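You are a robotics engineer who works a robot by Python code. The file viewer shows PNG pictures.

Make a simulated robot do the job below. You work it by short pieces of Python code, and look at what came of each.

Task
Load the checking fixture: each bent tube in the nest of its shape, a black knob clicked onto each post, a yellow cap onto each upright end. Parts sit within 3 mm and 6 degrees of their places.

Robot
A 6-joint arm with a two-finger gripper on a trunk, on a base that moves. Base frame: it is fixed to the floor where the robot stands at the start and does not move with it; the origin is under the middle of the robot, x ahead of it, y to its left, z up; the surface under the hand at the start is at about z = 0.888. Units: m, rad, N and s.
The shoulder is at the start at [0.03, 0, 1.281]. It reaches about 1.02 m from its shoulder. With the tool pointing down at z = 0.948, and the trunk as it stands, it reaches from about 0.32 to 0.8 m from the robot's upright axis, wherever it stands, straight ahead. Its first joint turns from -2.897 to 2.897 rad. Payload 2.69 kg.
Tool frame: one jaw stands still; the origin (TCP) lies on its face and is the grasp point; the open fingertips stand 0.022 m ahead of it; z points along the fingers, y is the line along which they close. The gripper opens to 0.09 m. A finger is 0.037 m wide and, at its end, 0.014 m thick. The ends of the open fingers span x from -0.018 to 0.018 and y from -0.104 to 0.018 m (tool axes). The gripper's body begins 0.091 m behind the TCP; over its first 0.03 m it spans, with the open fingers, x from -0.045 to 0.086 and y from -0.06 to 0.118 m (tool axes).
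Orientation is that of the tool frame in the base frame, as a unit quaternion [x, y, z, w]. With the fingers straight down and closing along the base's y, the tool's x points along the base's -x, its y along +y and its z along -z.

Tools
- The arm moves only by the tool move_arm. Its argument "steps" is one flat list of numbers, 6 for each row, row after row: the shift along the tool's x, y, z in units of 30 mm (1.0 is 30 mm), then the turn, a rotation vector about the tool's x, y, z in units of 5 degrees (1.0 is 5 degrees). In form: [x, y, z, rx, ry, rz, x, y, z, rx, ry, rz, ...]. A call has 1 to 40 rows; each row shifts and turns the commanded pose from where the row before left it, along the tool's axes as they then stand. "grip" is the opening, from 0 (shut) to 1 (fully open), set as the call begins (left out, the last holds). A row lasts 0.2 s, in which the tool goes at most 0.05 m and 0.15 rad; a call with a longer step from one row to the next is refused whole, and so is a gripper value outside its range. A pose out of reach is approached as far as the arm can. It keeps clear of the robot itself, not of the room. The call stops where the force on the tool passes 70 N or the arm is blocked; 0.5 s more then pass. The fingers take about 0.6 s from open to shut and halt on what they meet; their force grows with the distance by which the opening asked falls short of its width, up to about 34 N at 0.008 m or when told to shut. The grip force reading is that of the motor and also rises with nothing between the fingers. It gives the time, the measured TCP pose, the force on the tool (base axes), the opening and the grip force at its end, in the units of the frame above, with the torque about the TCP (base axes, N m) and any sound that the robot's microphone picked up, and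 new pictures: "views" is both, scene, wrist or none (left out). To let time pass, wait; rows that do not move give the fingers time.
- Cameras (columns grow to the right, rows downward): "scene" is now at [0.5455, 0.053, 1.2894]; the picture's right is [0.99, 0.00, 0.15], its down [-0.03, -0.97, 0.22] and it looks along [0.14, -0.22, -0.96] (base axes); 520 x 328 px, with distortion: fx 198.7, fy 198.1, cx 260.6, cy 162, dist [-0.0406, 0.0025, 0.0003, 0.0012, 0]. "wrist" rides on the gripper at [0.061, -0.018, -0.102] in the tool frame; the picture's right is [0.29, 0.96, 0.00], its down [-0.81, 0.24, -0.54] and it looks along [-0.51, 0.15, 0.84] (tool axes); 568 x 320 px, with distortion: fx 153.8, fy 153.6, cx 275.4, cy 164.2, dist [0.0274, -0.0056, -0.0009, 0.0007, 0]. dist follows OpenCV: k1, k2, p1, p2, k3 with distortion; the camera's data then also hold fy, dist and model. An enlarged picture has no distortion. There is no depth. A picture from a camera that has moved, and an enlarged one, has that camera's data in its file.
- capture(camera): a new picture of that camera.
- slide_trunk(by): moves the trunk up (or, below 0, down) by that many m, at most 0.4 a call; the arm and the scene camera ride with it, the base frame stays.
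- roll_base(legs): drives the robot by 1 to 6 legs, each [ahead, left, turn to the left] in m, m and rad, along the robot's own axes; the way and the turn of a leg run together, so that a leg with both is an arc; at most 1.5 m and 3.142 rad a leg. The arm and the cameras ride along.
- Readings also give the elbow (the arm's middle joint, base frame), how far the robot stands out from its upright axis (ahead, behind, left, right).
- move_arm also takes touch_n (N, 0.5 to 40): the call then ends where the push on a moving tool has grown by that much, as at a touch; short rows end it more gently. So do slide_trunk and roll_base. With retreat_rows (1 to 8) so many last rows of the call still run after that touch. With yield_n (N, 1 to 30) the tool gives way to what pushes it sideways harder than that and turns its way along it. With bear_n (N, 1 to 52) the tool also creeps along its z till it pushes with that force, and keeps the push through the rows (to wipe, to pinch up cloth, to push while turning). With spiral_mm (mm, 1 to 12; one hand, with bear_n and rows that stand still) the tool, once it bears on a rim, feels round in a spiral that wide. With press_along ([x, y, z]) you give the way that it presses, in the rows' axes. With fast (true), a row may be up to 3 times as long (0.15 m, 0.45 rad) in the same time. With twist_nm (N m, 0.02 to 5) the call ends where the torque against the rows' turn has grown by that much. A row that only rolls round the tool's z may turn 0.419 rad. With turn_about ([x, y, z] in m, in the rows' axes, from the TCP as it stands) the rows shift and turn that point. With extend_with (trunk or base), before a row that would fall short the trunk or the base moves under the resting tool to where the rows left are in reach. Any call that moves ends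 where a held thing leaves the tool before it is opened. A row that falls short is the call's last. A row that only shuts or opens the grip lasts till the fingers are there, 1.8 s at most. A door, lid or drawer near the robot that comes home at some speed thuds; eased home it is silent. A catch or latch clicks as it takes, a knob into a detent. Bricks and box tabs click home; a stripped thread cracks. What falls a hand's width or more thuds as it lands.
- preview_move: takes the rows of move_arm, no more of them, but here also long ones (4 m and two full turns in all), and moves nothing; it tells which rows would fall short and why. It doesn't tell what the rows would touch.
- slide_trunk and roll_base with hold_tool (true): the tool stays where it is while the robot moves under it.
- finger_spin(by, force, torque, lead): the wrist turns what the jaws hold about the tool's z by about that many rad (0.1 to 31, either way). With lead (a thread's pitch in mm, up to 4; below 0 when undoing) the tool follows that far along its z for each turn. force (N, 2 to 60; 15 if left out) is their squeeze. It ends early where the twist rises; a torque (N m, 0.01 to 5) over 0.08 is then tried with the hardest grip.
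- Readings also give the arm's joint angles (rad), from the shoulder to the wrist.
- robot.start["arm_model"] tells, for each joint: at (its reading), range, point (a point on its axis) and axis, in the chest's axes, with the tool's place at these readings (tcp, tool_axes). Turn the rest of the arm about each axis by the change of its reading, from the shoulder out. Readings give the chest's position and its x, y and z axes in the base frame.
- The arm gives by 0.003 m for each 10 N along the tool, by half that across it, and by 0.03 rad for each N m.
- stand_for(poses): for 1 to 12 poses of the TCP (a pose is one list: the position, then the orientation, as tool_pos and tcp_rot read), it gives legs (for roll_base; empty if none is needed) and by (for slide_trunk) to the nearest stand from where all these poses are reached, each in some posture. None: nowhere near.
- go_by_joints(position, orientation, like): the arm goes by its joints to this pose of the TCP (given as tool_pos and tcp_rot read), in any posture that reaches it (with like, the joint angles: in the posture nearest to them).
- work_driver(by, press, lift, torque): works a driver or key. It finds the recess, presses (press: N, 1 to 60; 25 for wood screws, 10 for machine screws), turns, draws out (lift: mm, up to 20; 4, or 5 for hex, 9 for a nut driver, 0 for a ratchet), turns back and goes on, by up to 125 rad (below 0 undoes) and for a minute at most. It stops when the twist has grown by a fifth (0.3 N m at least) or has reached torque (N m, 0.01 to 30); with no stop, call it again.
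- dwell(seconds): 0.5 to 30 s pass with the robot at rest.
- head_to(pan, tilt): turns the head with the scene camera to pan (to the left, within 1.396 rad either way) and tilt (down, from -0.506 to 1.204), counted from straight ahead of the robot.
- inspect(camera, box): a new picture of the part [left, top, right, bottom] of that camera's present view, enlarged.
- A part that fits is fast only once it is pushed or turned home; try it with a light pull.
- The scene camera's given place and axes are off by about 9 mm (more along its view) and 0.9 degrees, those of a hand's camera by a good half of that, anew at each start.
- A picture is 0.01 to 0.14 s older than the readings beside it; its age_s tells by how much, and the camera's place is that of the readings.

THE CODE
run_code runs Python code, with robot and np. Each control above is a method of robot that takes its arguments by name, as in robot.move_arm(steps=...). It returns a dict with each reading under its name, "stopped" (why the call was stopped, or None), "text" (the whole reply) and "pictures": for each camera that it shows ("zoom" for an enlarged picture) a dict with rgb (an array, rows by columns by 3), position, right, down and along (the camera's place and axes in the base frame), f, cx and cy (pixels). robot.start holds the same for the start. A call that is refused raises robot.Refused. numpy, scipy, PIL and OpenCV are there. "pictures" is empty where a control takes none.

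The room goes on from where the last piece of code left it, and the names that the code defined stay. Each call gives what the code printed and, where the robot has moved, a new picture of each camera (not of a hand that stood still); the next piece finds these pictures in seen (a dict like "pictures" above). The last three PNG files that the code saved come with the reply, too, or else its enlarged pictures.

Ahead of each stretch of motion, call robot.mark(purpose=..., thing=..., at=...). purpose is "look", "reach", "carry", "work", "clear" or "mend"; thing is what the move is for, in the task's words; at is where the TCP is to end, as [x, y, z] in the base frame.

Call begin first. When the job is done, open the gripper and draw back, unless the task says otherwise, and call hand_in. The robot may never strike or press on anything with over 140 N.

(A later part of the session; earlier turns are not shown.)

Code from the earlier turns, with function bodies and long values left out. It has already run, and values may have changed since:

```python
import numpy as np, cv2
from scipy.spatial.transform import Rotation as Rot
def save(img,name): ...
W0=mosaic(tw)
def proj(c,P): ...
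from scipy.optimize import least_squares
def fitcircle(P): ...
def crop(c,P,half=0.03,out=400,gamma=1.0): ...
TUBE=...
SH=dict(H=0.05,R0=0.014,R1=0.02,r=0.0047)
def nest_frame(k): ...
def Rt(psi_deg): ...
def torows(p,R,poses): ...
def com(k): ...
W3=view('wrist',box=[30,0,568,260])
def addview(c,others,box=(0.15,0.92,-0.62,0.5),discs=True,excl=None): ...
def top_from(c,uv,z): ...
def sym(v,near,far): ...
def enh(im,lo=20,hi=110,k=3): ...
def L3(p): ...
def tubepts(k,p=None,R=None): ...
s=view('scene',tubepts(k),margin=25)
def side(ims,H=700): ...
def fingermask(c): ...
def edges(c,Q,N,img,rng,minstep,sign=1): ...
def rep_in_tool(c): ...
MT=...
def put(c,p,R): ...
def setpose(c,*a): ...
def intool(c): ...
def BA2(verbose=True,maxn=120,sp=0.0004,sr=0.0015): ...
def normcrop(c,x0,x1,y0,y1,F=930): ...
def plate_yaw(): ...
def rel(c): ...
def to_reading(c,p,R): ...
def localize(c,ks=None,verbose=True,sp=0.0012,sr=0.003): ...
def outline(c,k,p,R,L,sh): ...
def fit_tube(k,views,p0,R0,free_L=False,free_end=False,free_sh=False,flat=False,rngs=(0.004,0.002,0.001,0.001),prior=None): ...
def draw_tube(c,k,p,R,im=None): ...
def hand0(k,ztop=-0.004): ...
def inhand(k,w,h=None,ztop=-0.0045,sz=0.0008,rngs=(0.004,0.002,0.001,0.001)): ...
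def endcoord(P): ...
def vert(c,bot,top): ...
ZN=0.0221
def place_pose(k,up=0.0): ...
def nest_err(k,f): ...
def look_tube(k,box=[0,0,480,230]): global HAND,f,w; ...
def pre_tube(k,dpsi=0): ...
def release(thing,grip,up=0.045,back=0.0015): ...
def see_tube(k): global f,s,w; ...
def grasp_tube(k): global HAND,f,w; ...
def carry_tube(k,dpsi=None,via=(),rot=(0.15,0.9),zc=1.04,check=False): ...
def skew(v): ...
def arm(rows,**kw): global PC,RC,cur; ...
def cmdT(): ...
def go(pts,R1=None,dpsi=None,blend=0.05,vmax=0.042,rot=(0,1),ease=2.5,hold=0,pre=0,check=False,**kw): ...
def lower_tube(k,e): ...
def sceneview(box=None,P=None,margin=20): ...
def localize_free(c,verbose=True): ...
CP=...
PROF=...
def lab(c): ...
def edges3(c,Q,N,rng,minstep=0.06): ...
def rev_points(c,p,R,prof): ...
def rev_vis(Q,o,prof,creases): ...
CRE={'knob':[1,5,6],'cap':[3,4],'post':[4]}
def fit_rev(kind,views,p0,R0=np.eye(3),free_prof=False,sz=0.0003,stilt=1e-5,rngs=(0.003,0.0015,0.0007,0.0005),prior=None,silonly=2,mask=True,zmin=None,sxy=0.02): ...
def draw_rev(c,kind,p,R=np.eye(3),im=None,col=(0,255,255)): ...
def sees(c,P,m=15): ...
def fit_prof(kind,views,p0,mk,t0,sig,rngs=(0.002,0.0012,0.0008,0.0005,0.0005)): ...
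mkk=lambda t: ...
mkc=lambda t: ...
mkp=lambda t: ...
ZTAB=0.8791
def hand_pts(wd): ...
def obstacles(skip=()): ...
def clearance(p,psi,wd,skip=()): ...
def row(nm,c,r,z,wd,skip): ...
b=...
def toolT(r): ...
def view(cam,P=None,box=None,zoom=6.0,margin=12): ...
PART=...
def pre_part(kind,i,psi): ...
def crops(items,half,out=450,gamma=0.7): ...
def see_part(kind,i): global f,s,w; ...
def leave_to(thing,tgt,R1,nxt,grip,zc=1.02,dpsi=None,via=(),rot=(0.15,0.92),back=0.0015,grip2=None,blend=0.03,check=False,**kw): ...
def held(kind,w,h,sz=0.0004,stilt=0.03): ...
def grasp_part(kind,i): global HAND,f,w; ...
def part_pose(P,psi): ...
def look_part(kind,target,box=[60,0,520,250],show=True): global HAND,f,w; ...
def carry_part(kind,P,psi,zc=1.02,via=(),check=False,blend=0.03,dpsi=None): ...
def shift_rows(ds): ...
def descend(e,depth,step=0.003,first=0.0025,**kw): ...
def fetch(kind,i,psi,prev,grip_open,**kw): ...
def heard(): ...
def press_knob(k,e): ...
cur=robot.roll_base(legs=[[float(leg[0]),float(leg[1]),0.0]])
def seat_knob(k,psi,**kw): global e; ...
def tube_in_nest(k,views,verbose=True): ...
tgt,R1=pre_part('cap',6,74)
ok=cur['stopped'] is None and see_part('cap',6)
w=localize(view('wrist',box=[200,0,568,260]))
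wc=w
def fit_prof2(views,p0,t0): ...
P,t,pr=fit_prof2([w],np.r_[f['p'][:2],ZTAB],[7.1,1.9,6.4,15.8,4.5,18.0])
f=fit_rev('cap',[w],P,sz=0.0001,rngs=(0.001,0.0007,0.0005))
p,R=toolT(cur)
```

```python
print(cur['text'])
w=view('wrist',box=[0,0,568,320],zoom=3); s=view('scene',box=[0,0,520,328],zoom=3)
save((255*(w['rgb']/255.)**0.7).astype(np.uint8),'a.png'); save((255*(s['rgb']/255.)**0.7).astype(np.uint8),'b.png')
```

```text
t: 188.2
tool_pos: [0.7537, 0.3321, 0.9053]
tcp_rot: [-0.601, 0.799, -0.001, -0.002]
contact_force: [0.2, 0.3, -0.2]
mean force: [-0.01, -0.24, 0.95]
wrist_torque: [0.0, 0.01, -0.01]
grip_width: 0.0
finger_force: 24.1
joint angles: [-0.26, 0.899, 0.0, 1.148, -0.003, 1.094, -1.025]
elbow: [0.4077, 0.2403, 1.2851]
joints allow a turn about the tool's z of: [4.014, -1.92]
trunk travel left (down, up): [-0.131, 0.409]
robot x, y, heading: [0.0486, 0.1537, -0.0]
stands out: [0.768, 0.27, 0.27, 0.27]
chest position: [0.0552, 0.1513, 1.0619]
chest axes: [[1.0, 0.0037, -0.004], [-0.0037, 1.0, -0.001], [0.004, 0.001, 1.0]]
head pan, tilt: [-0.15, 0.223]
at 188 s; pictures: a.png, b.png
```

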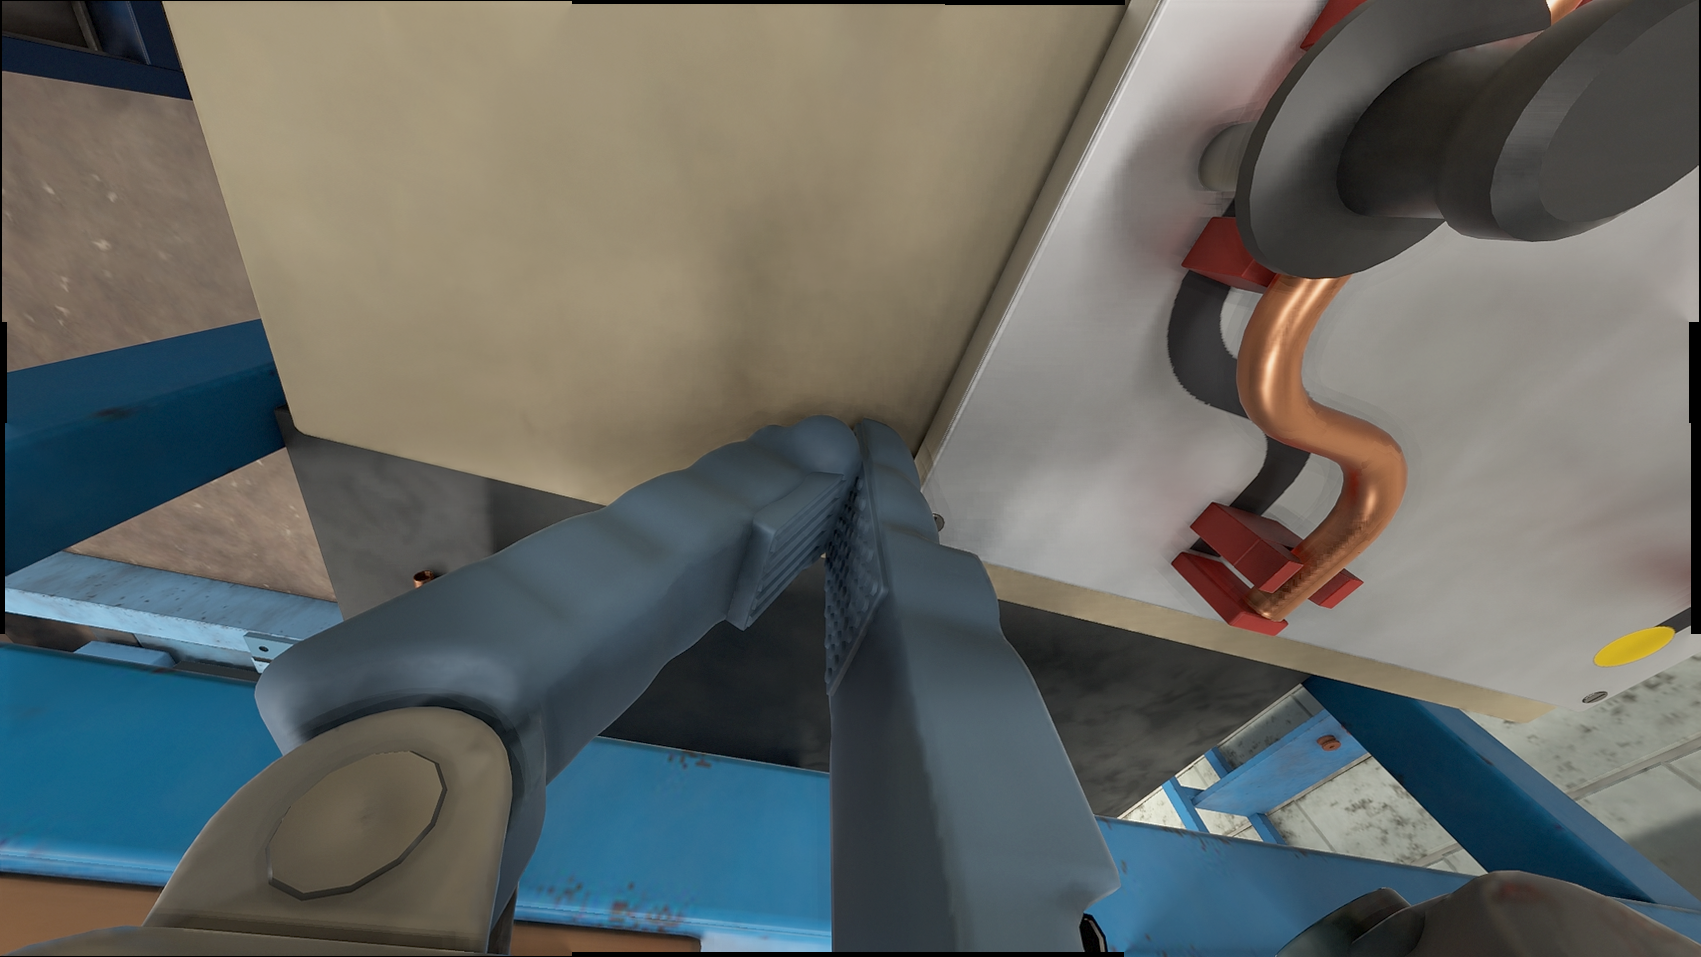

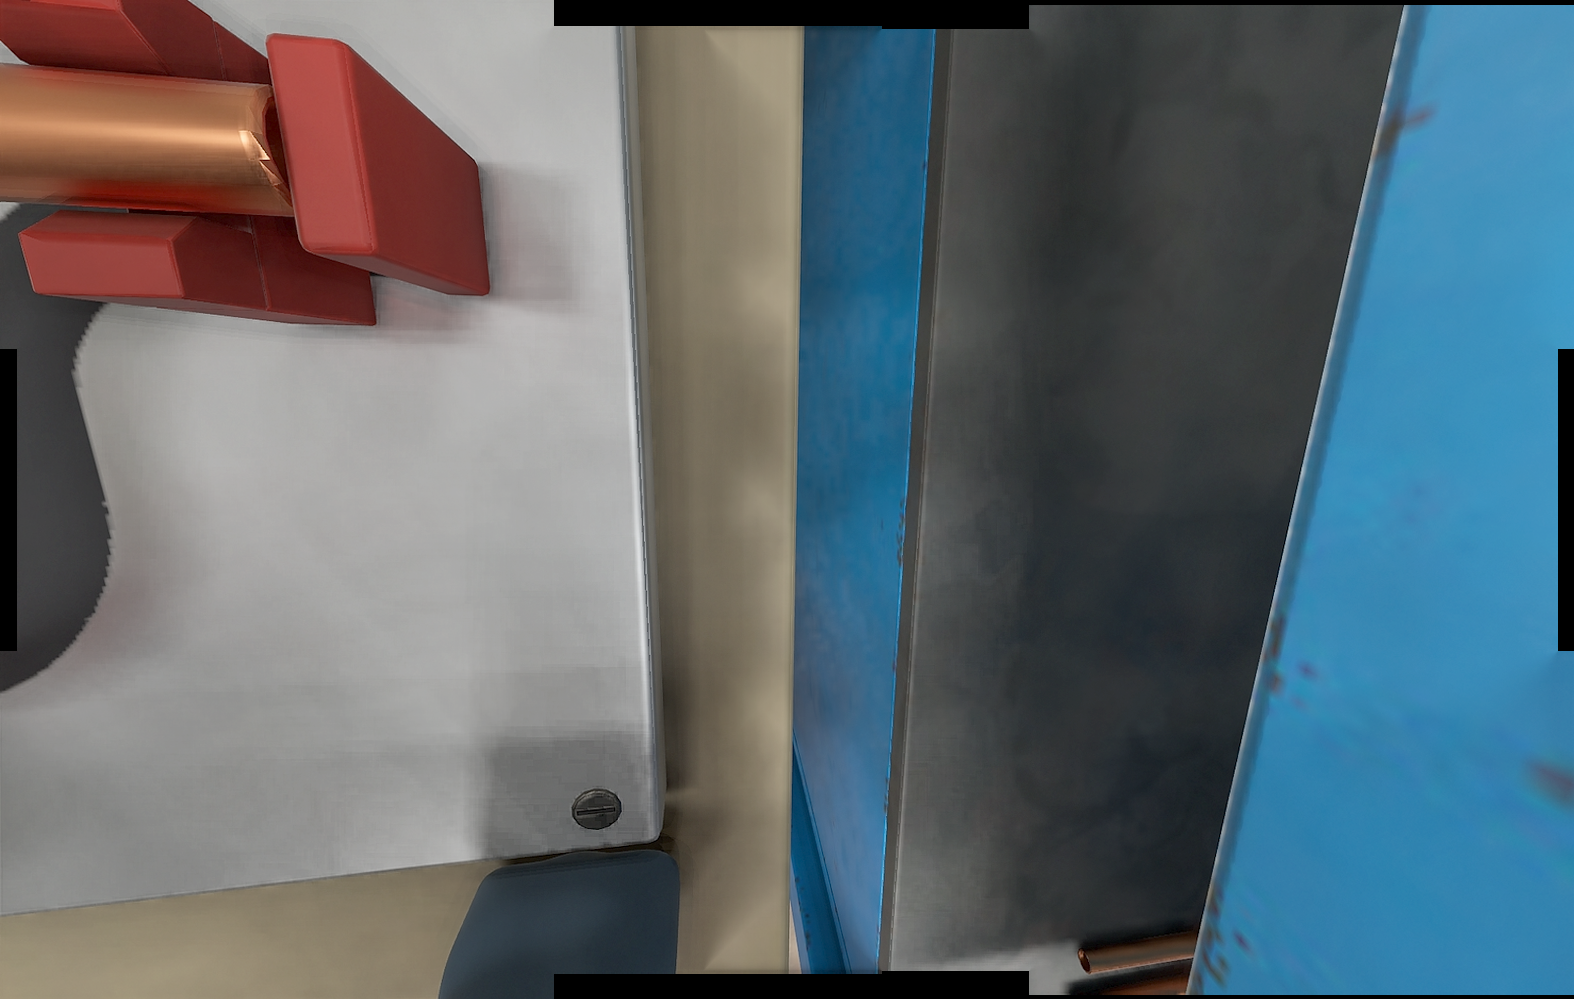

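```python
Wclosed=w
p,R=cmdT(); robot.mark(purpose='mend',thing='yellow cap',at=L3(p+[0,0,0.035]))
go([p+[0,0,0.035]],R,vmax=0.012,ease=1.5)
w=view('wrist',box=[130,60,400,260]); s=view('scene',box=[60,180,330,328])
save((255*(w['rgb']/255.)**0.7).astype(np.uint8),'a.png'); save((255*(s['rgb']/255.)**0.7).astype(np.uint8),'b.png')
```

```text
t=189.6 p=[0.7517 0.3317 0.9401] yaw=73.90 lean=[-0.09 -0.07] F=[-0.2, 0.5, 0.0] T=[0.04, -0.02, -0.04] w=0.0 ff=24.1 q=[-0.26, 0.864, 0.0, 1.119, -0.003, 1.157, -1.025] stop=None joints allow a turn about the tool's z of: [4.014, -1.92]
   err mm [-1.2 -0.4 -0.5] rot deg [-0.03  0.08 -0.08] rows 5
at 190 s; pictures: scene, wrist, a.png, b.png
```

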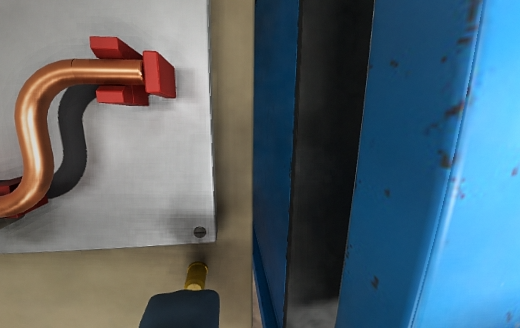

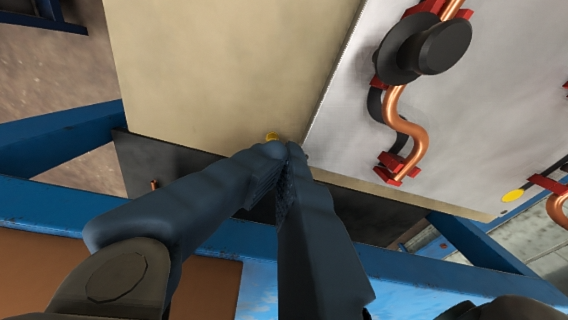

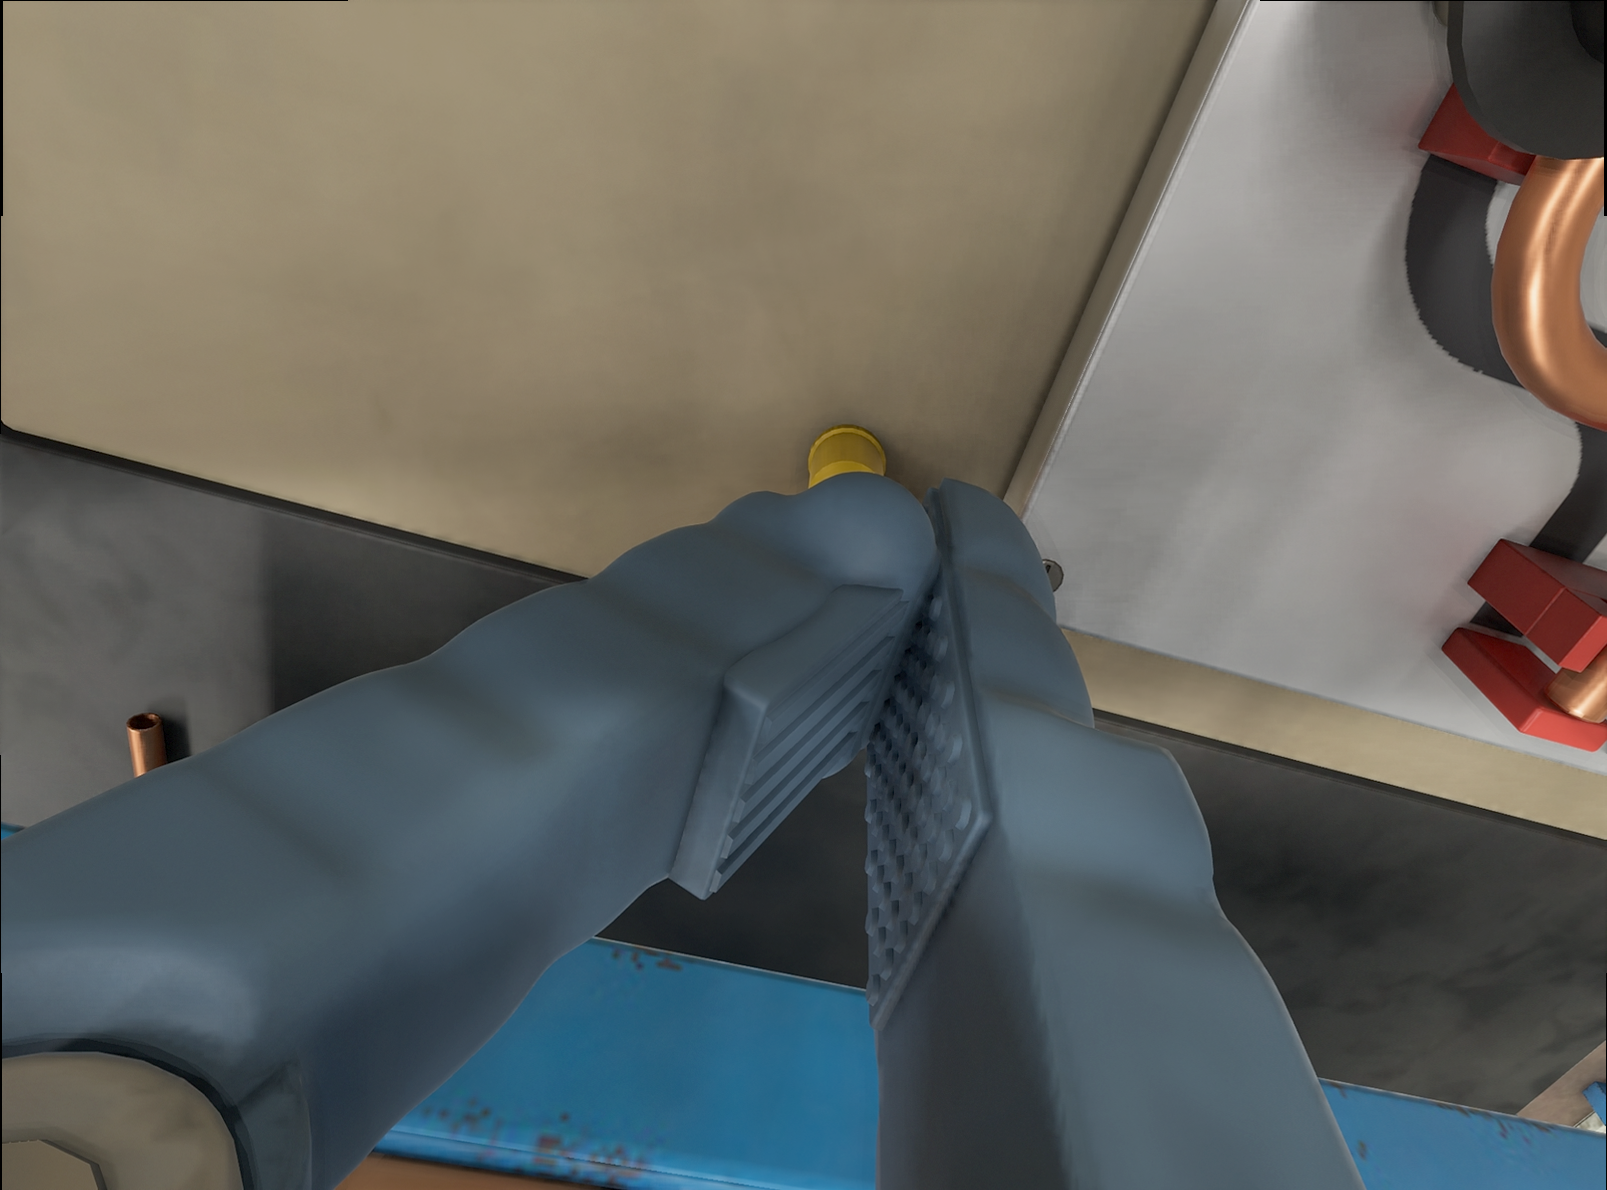

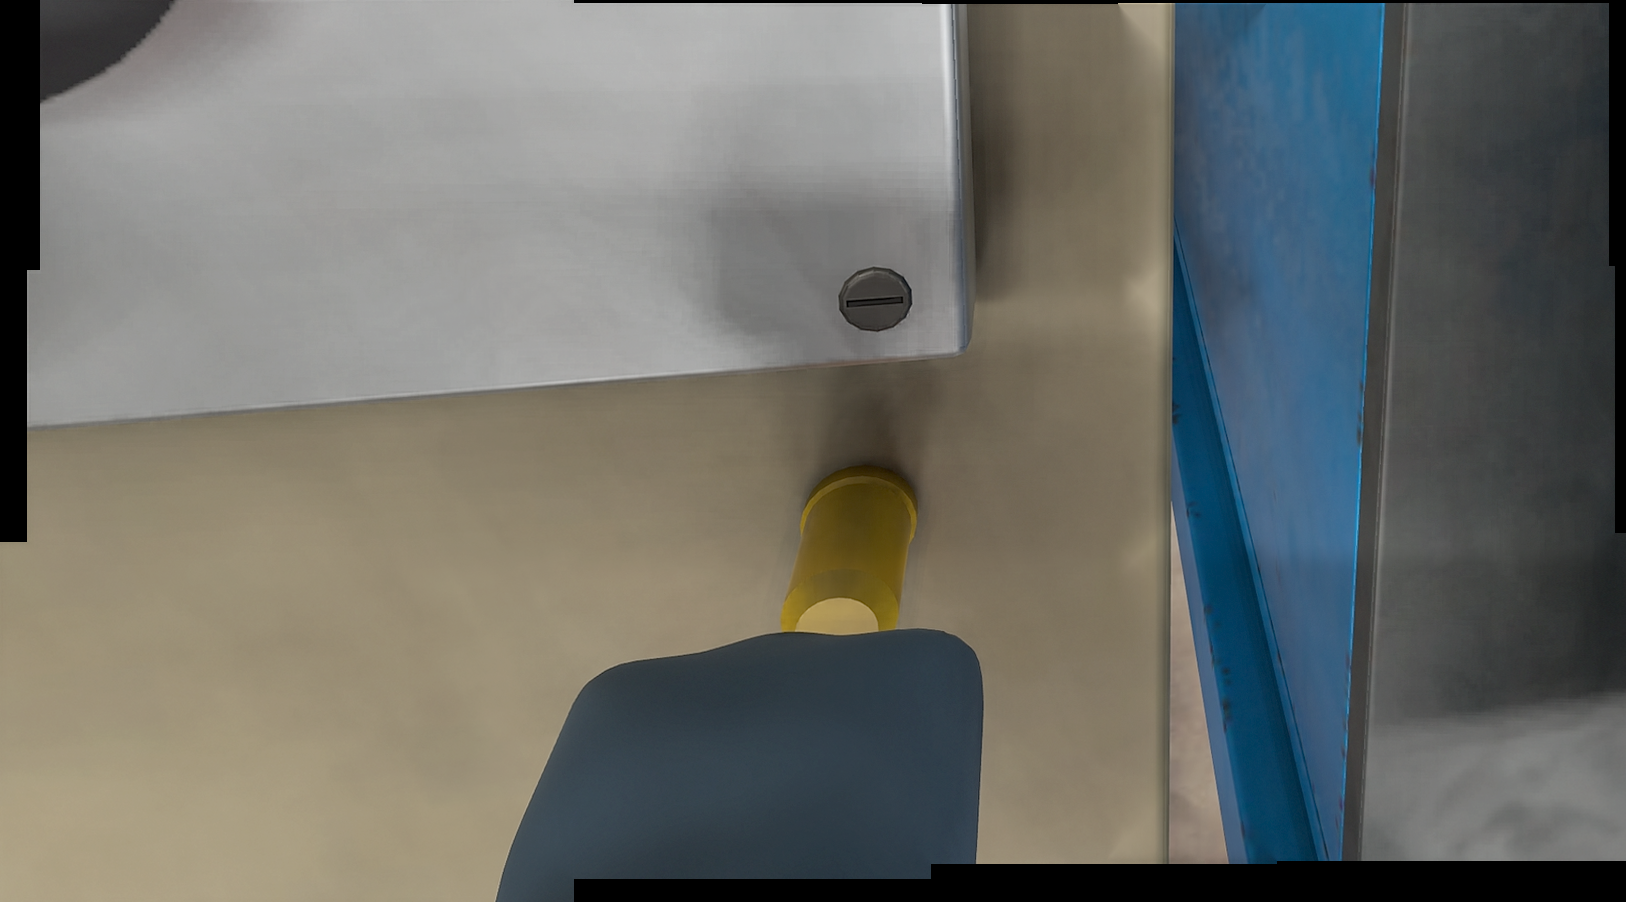

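```python
def ncrop(c,x0,x1,y0,y1,F=2800,lo=15,hi=130):
    X,Y=np.meshgrid(np.arange(x0,x1,1/F),np.arange(y0,y1,1/F))
    g=cv2.remap(c['rgb'],(X*c['f']+c['cx']).astype(np.float32),(Y*c['f']+c['cy']).astype(np.float32),cv2.INTER_CUBIC).astype(np.float32)
    return np.clip((g-lo)/(hi-lo)*255,0,255).astype(np.uint8)
Wc2=w
ims=[ncrop(W0,-0.92,-0.72,-0.42,0.03,lo=10,hi=90),ncrop(W3,-0.28,-0.08,-0.28,0.17,lo=10,hi=110),ncrop(wc,-0.30,-0.10,-0.28,0.17,lo=10,hi=130),ncrop(Wc2,-0.08,0.12,-0.2,0.25,lo=10,hi=110)]
H=min(i.shape[0] for i in ims); print([i.shape for i in ims]); save(np.hstack([i[:H,:560] for i in ims]),'a.png')
```

```text
[(1260, 561, 3), (1261, 560, 3), (1261, 560, 3), (1260, 560, 3)]
at 190 s; pictures: none, as the robot has not moved
```

View /workdir/runs/start0/a.png

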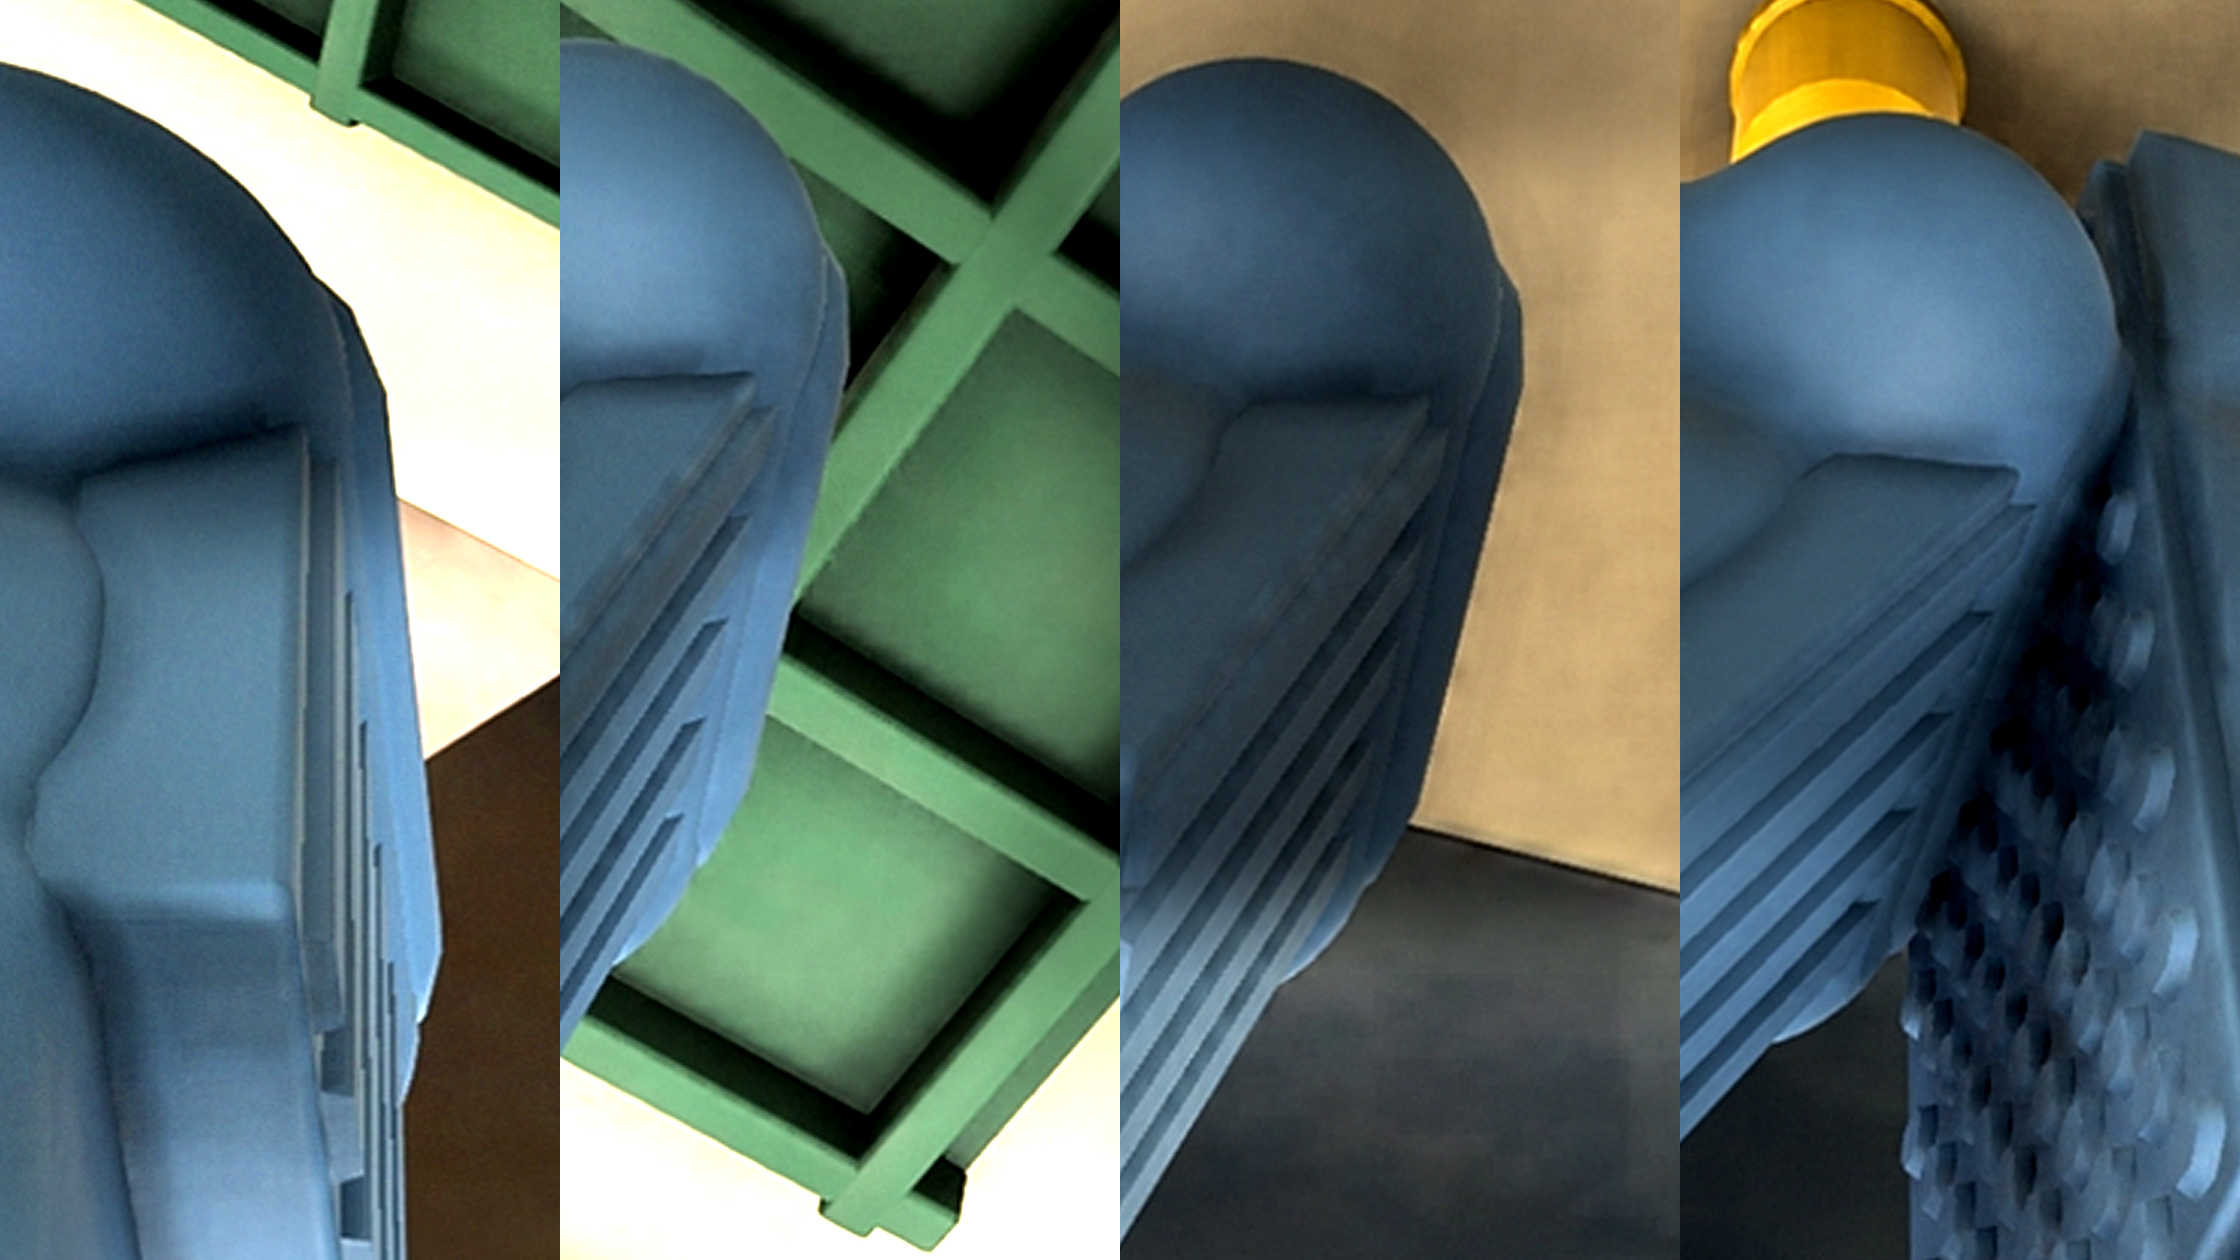

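```python
m=MT['wrist']; Rm=Rot.from_rotvec(m[3:]).as_matrix(); o=m[:3]
def dirs(pts,off,x0,y0):
    a=np.array(pts,float); d=np.c_[x0+(a[:,0]-off)/2800,y0+a[:,1]/2800,np.ones(len(a))]@Rm.T; return d/np.linalg.norm(d,axis=1,keepdims=True)
SETS={'0.027':(1120,-0.30,-0.28,[(1120,98),(1180,70),(1260,58),(1350,78),(1430,130),(1478,200),(1497,265)],[(1352,912),(1325,948),(1283,982)],[(1522,385),(1417,805)]),
      '0.030':(560,-0.28,-0.28,[(600,38),(680,55),(750,100),(800,170),(823,240)],[(690,885),(660,928),(618,962)],[(849,365),(748,790)]),
      '0.0':(1680,-0.08,-0.2,[(1790,135),(1880,112),(1970,125),(2050,180),(2100,260),(2118,330)],[(1875,965),(1840,1010),(1775,1042)],[]),
      '0.09':(0,-0.92,-0.42,[(0,63),(100,98),(200,160),(270,222),(315,278)],[(418,1030),(412,1075),(402,1100)],[(385,392),(441,945)])}
CAPS={}
for nm,(off,x0,y0,near,far,st) in SETS.items():
    dn,df=dirs(near,off,x0,y0),dirs(far,off,x0,y0)
    def res(x):
        a,y,z,r=x; return np.r_[np.linalg.norm(np.cross(np.array([a,y,z])-o,dn),axis=1)-r,np.linalg.norm(np.cross(np.array([-a,y,z])-o,df),axis=1)-r]*1000
    s_=least_squares(res,[0.011,-float(nm)-0.008,0,0.009],x_scale=1e-3); CAPS[nm]=s_.x; out=''
    if st:
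        d=dirs(st,off,x0,y0); n=np.cross(d,[1,0,0]); n/=np.linalg.norm(n,axis=1,keepdims=True); out=(np.abs(n@(np.r_[0,s_.x[1:3]]-o))*1000).round(2)
        out=(out,sym(intool(W3),proj(intool(W3),o+d[0]),proj(intool(W3),o+d[1]))[1].round(4))
    print(nm,'a,y,z,r mm',(s_.x*1000).round(2),'rms',np.sqrt((s_.fun**2).mean()).round(2),'rubber radius, corner',out)
P=np.array([v[1:3] for v in CAPS.values()]); print('pivot',fitcircle(P)[:2])
```

```text
0.027 a,y,z,r mm [ 13.28 -38.71   9.29   9.56] rms 0.03 rubber radius, corner (array([10.94, 10.92]), array([ 0.0113, -0.0278,  0.0118]))
0.030 a,y,z,r mm [ 13.61 -41.04   9.76   9.3 ] rms 0.06 rubber radius, corner (array([10.76, 10.72]), array([ 0.0114, -0.0304,  0.012 ]))
0.0 a,y,z,r mm [13.72 -9.39  1.18  9.17] rms 0.07 rubber radius, corner 
0.09 a,y,z,r mm [ 12.71 -99.82  -5.98  10.05] rms 0.05 rubber radius, corner (array([10.98, 10.92]), array([ 0.0119, -0.092 ,  0.002 ]))
pivot (array([-0.04838214, -0.08114079]), np.float64(0.09107853775192512))
at 190 s; pictures: none, as the robot has not moved
```

```python
def Rlean(psi,th=4.0):
    R=Rt(psi)@Rot.from_euler('x',-np.radians(th)).as_matrix()
    assert R[2,1]>0   # moving jaw (-y) is the low side
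    return R
try: Rlean(74)
except AssertionError:
    def Rlean(psi,th=4.0): return Rt(psi)@Rot.from_euler('x',np.radians(th)).as_matrix()
print(Rlean(74).round(3))
def cap_pose(P,psi,up):
    """fixed tip 'up' over the table, 2.6 mm from the cap's wall"""
    R=Rlean(psi); tip=P+Rt(psi)[:,1]*(0.0065+0.0026)+[0,0,up]; return tip-R[:,2]*0.022,R
f=fit_rev('cap',[w],CP[6],sz=0.0001,rngs=(0.003,0.0015,0.0007,0.0005)); print(f['p'].round(4),f['n'],f['med'],CP[6])
tgt,R1=cap_pose(f['p'],74,0.026); print(tgt,toolT(cur)[0])
robot.mark(purpose='mend',thing='yellow cap',at=L3(tgt-[0,0,0.026]))
go([tgt],R1,vmax=0.006,ease=1.5,grip=0.24)
def see_cap(i):
    global w,f
    P=CP[i]; w=view('wrist',np.array([P,P+[0,0,0.018]]),margin=22)
    f=fit_rev('cap',[w],P,rngs=(0.005,0.003,0.0015,0.0007,0.0005),sz=0.0003); p,R=toolT(cur); b=(f['p']-p)@R
    print('cap',i,f['p'].round(4),f['n'],f['med'],'moved mm',((f['p']-P)*1000).round(1),'base in tool',b.round(4))
    save(np.hstack(crops([(w,'cap',f['p'],np.eye(3))],0.03,out=600)),'a.png')
    return f['n'][0]>60 and f['med'][0]<0.12 and np.linalg.norm(f['p'][:2]-P[:2])<0.006
print(see_cap(6))
```

```text
[[-0.276 -0.959 -0.067]
 [-0.961  0.275  0.019]
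 [ 0.     0.07  -0.998]]
[0.7592 0.3294 0.8791] [60] [0.07] [0.7597881  0.32997837 0.8791    ]
[0.7519241  0.33147379 0.92702592] [0.7517 0.3317 0.9401]
t=190.7 p=[0.7521 0.331  0.9297] yaw=73.90 lean=[-3.94  1.05] F=[0.7, 0.6, 0.4] T=[-0.01, 0.01, -0.02] w=0.0218 ff=0.0 q=[-0.246, 0.918, 0.0, 1.049, 0.037, 1.232, -1.052] stop=None joints allow a turn about the tool's z of: [4.014, -1.92]
   err mm [ 0.2 -0.5  2.7] rot deg [-0.06  0.1  -0.1 ] rows 4
cap 6 [0.7596 0.3295 0.8796] [132] [0.04] moved mm [-0.2 -0.4  0.5] base in tool [-0.0007 -0.0111  0.0494]
True
at 191 s; pictures: scene, wrist, a.png
```

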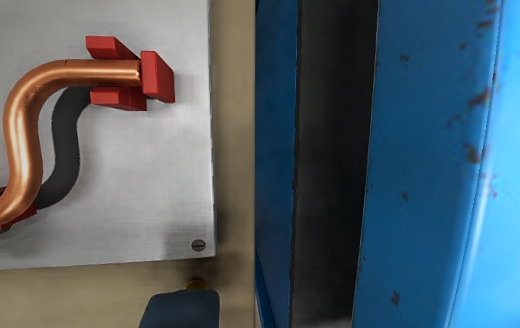

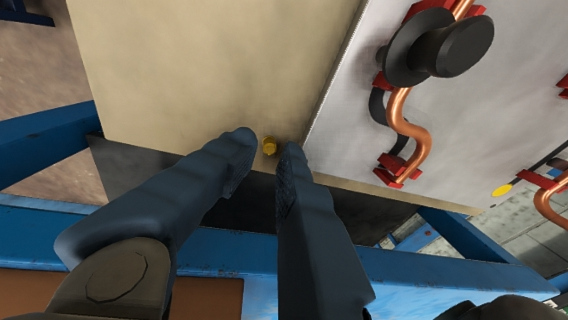

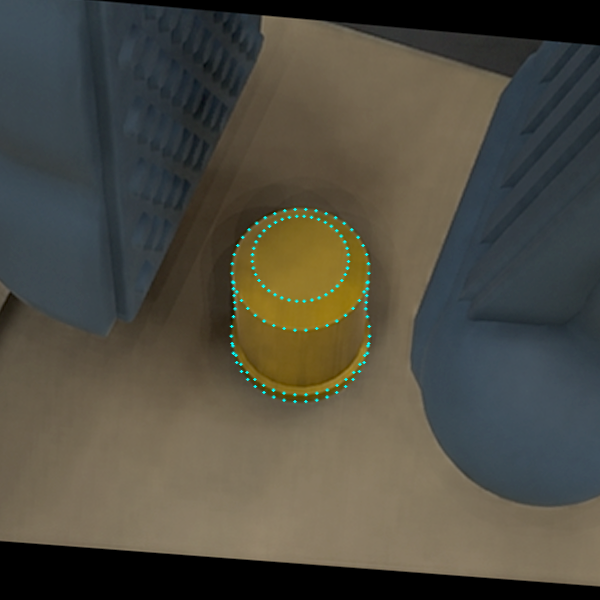

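```python
def down_to_cap(i,psi):
    global w,f,b
    P=f['p'].copy(); P[2]=ZTAB; CP[i]=P; tgt,R1=cap_pose(P,psi,-0.0035); p,R=cmdT()
    n=int(np.ceil((p[2]-tgt[2]-0.004)/0.005)); mid=np.r_[tgt[:2],p[2]-0.004]
    arm(torows(p,R,[(mid,R)]+[(mid+(tgt-mid)*s_,R) for s_ in np.linspace(0,1,n+1)[1:]]),touch_n=3)
    w=view('wrist',np.array([P,P+[0,0,0.018]]),margin=22); p,R=rel(w)
    f=fit_rev('cap',[w],P,rngs=(0.003,0.0015,0.0007,0.0005),sz=0.0005); b=(f['p']-p)@R; print('before closing: base in tool',b.round(4),f['p'].round(4),f['n'],f['med'],'tip over table',round((p+R[:,2]*0.022)[2]-ZTAB,4))
    return b[2]<0.0245 and f['med'][0]<0.12 and -0.013<b[1]<-0.006
ok=down_to_cap(6,74); im0=crops([(w,'cap',f['p'],f['R'])],0.02,out=600)[0]; print(ok)
if ok:
    arm([0.]*6,grip=0.11)
    w=view('wrist',np.array([f['p'],f['p']+[0,0,0.018]]),margin=22); p,R=rel(w)
    HAND,f=held('cap',w,(np.array([b[0],-0.0075,b[2]]),R.T),stilt=0.06)
    save(np.hstack([im0]+crops([(w,'cap',f['p'],f['R'])],0.02,out=600)),'a.png')
else: save(im0,'a.png')
```

```text
t=192.8 p=[0.7522 0.3326 0.9035] yaw=73.90 lean=[-3.94  1.05] F=[-0.3, -0.2, 2.0] T=[-0.02, 0.01, -0.02] w=0.0218 ff=0.0 q=[-0.248, 0.946, 0.0, 1.068, 0.037, 1.185, -1.052] stop=stopped in row 7: the force on the tool changed by as much as was asked; the commanded pose now lies on the row's line, as far along as the tool got joints allow a turn about the tool's z of: [4.014, -1.92] stopped in row 7: the force on the tool changed by as much as was asked; the commanded pose now lies on the row's line, as far along as the tool got
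before closing: base in tool [ 0.0008 -0.0094  0.0227] [0.7594 0.3296 0.8802] [134] [0.03] tip over table 0.0025
True
t=193.5 p=[0.7522 0.3326 0.9035] yaw=73.81 lean=[-3.94  1.05] F=[0.1, -0.6, 2.1] T=[0.03, 0.0, -0.04] w=0.0128 ff=11.1 q=[-0.248, 0.946, 0.0, 1.066, 0.037, 1.187, -1.052] stop=None mean force: [0.31, -0.92, 1.73] joints allow a turn about the tool's z of: [4.014, -1.92]
held cap base in tool [ 0.0008 -0.0077  0.0221] axis deg [0.15 4.15] [102] [0.04] sd [0.06 0.12 0.2  3.11 3.36] | at [0.7578 0.3301 0.8809] [-0.09 -0.04]
at 194 s; pictures: scene, wrist, a.png
```

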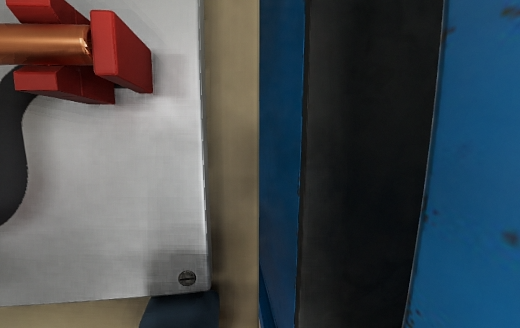

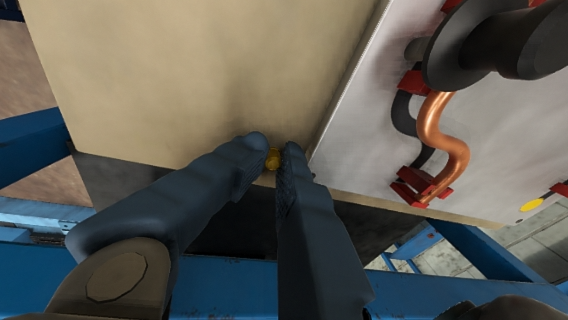

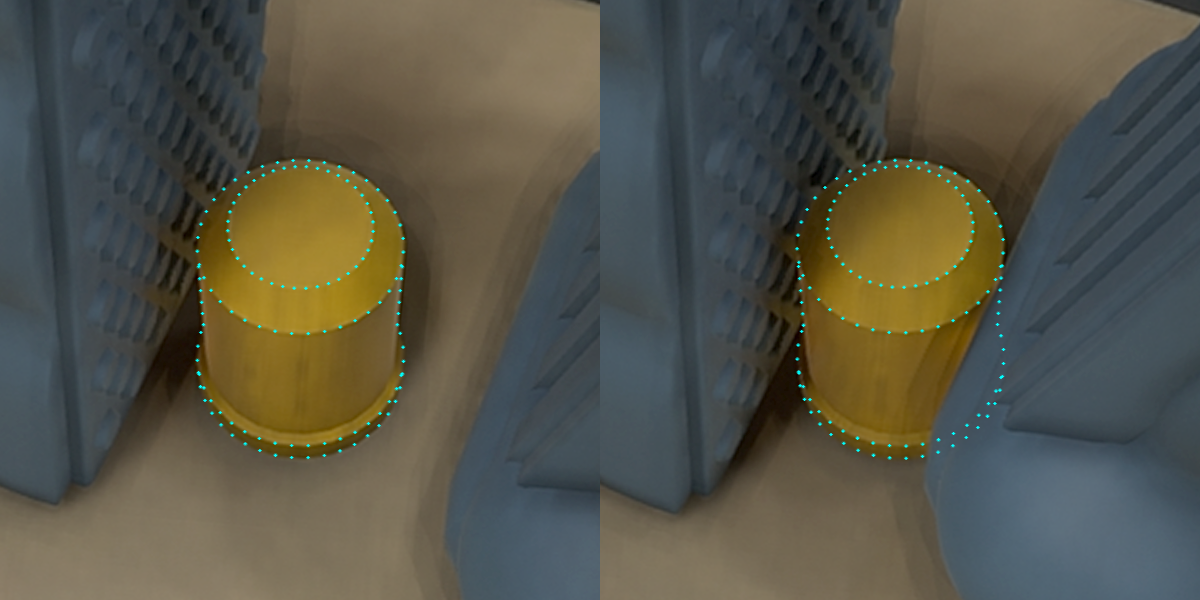

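```python
HAND=(np.array([HAND[0][0],HAND[0][1],0.0224]),HAND[1])
def top_of(k):
    q,Q=nest_frame(k); return TUBE[k].get('np',q+[0,0,ZN])+[0,0,SH['H']]
def look_cap(k,box=[0,0,568,260],refit=True,sz=0.00015):
    global w,f,ft,HAND
    w=localize(view('wrist',box=box)); HAND,f=held('cap',w,HAND,sz=sz,stilt=0.06)
    if refit:
        ft=tube_in_nest(k,[w]); TUBE[k]['np'],TUBE[k]['nR']=ft['p'],ft['R']
    e=(f['p']-top_of(k))*1000; print('   cap off tube top mm',e.round(2))
    v=crop(w,top_of(k)-[0,0,0.005],0.04,out=800,gamma=0.7); im=draw_rev(v,'cap',f['p'],f['R'])
    Q,N,s_=outline(v,k,TUBE[k]['np'],TUBE[k]['nR'],None,SH); a=np.linspace(0,2*np.pi,24); Q=np.vstack([Q,top_of(k)+np.c_[np.cos(a),np.sin(a),0*a]*SH['r']])
    for u in proj(v,Q):
        if abs(u).max()<1e4: cv2.circle(im,(int(u[0]*8),int(u[1]*8)),10,(255,0,255),-1,cv2.LINE_AA,3)
    save(im,'a.png'); return e
k='Lc'; TUBE[k]['np']=nest_frame(k)[0]+[-0.0003,-0.0007,ZN]; TUBE[k]['nR']=nest_frame(k)[1]
carry_part('cap',top_of(k)+[0,0,0.009],74,zc=1.02,blend=[0.04,0.018])
e=look_cap(k)
```

```text
t=196.5 p=[0.4519 0.3984 0.9959] yaw=73.80 lean=[-4.03  0.98] F=[-0.9, 0.6, -1.3] T=[-0.01, -0.05, 0.03] w=0.0121 ff=10.9 q=[-0.555, 0.258, 0.0, 2.007, 0.063, 0.925, -0.77] stop=None joints allow a turn about the tool's z of: [3.665, -2.094]
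   err mm [ 0.1 -0.  -0.5] rot deg [-0.03  0.   -0.19] rows 13
localized [ 0.5 -0.3 -0.4 -4.  -1.8  0.3] +- [0.1 0.3 0.2 2.2 1.1 0.3] n 40 60 med px 0.41
held cap base in tool [ 0.0007 -0.0078  0.0223] axis deg [0.05 4.54] [87] [0.03] sd [0.05 0.11 0.13 4.43 2.93] | at [0.4581 0.3955 0.9728] [-0.45  0.47]
Lc off nest mm [-1.05 -1.09  0.11] [-0.   -0.    1.04] [55] [(1, 0)] [0.12] sd [0.05 0.11 0.27]
   cap off tube top mm [ 1.52 -0.04  8.17]
at 197 s; pictures: scene, wrist, a.png
```

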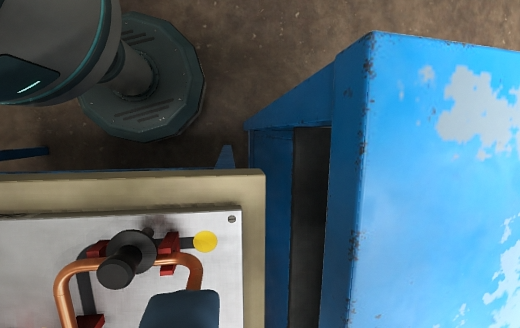

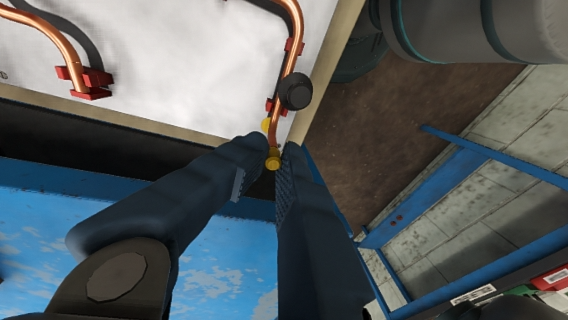

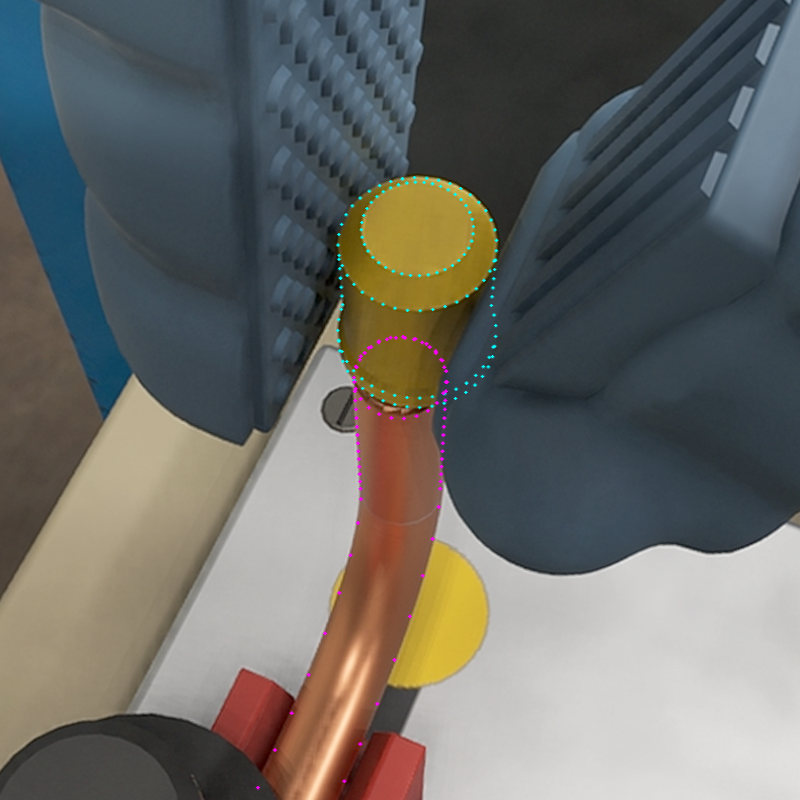

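```python
robot.mark(purpose='work',thing='yellow cap',at=L3(toolT(cur)[0]-[0,0,e[2]/1000+0.015]))
descend(e,0.018,first=0.004,touch_n=6)
e=look_cap(k,refit=False,sz=0.001); f_=tube_in_nest(k,[w])
```

```text
t=199.0 p=[0.4502 0.3985 0.9745] yaw=73.90 lean=[-3.94  1.05] F=[1.6, 1.6, 1.8] T=[0.01, -0.05, 0.01] w=0.0121 ff=10.8 q=[-0.557, 0.288, 0.0, 2.033, 0.066, 0.866, -0.773] stop=stopped in row 9: the force on the tool changed by as much as was asked; the commanded pose now lies on the row's line, as far along as the tool got joints allow a turn about the tool's z of: [3.665, -2.094] heard: snap stopped in row 9: the force on the tool changed by as much as was asked; the commanded pose now lies on the row's line, as far along as the tool got
localized [ 1.2  0.3 -0.8 -5.3 -1.2 -0.7] +- [0.2 0.2 0.2 2.2 1.6 0.4] n 25 55 med px 0.57
held cap base in tool [ 0.0009 -0.0075  0.0216] axis deg [0.04 3.3 ] [84] [0.03] sd [0.06 0.14 0.25 3.25 3.21] | at [0.4569 0.3961 0.9516] [0.69 0.14]
   cap off tube top mm [  0.27   0.56 -13.  ]
Lc off nest mm [-1.08 -1.31  0.12] [-0.   -0.    1.02] [34] [(0, 0)] [0.19] sd [0.08 0.16 0.29]
at 199 s; pictures: scene, wrist, a.png
```

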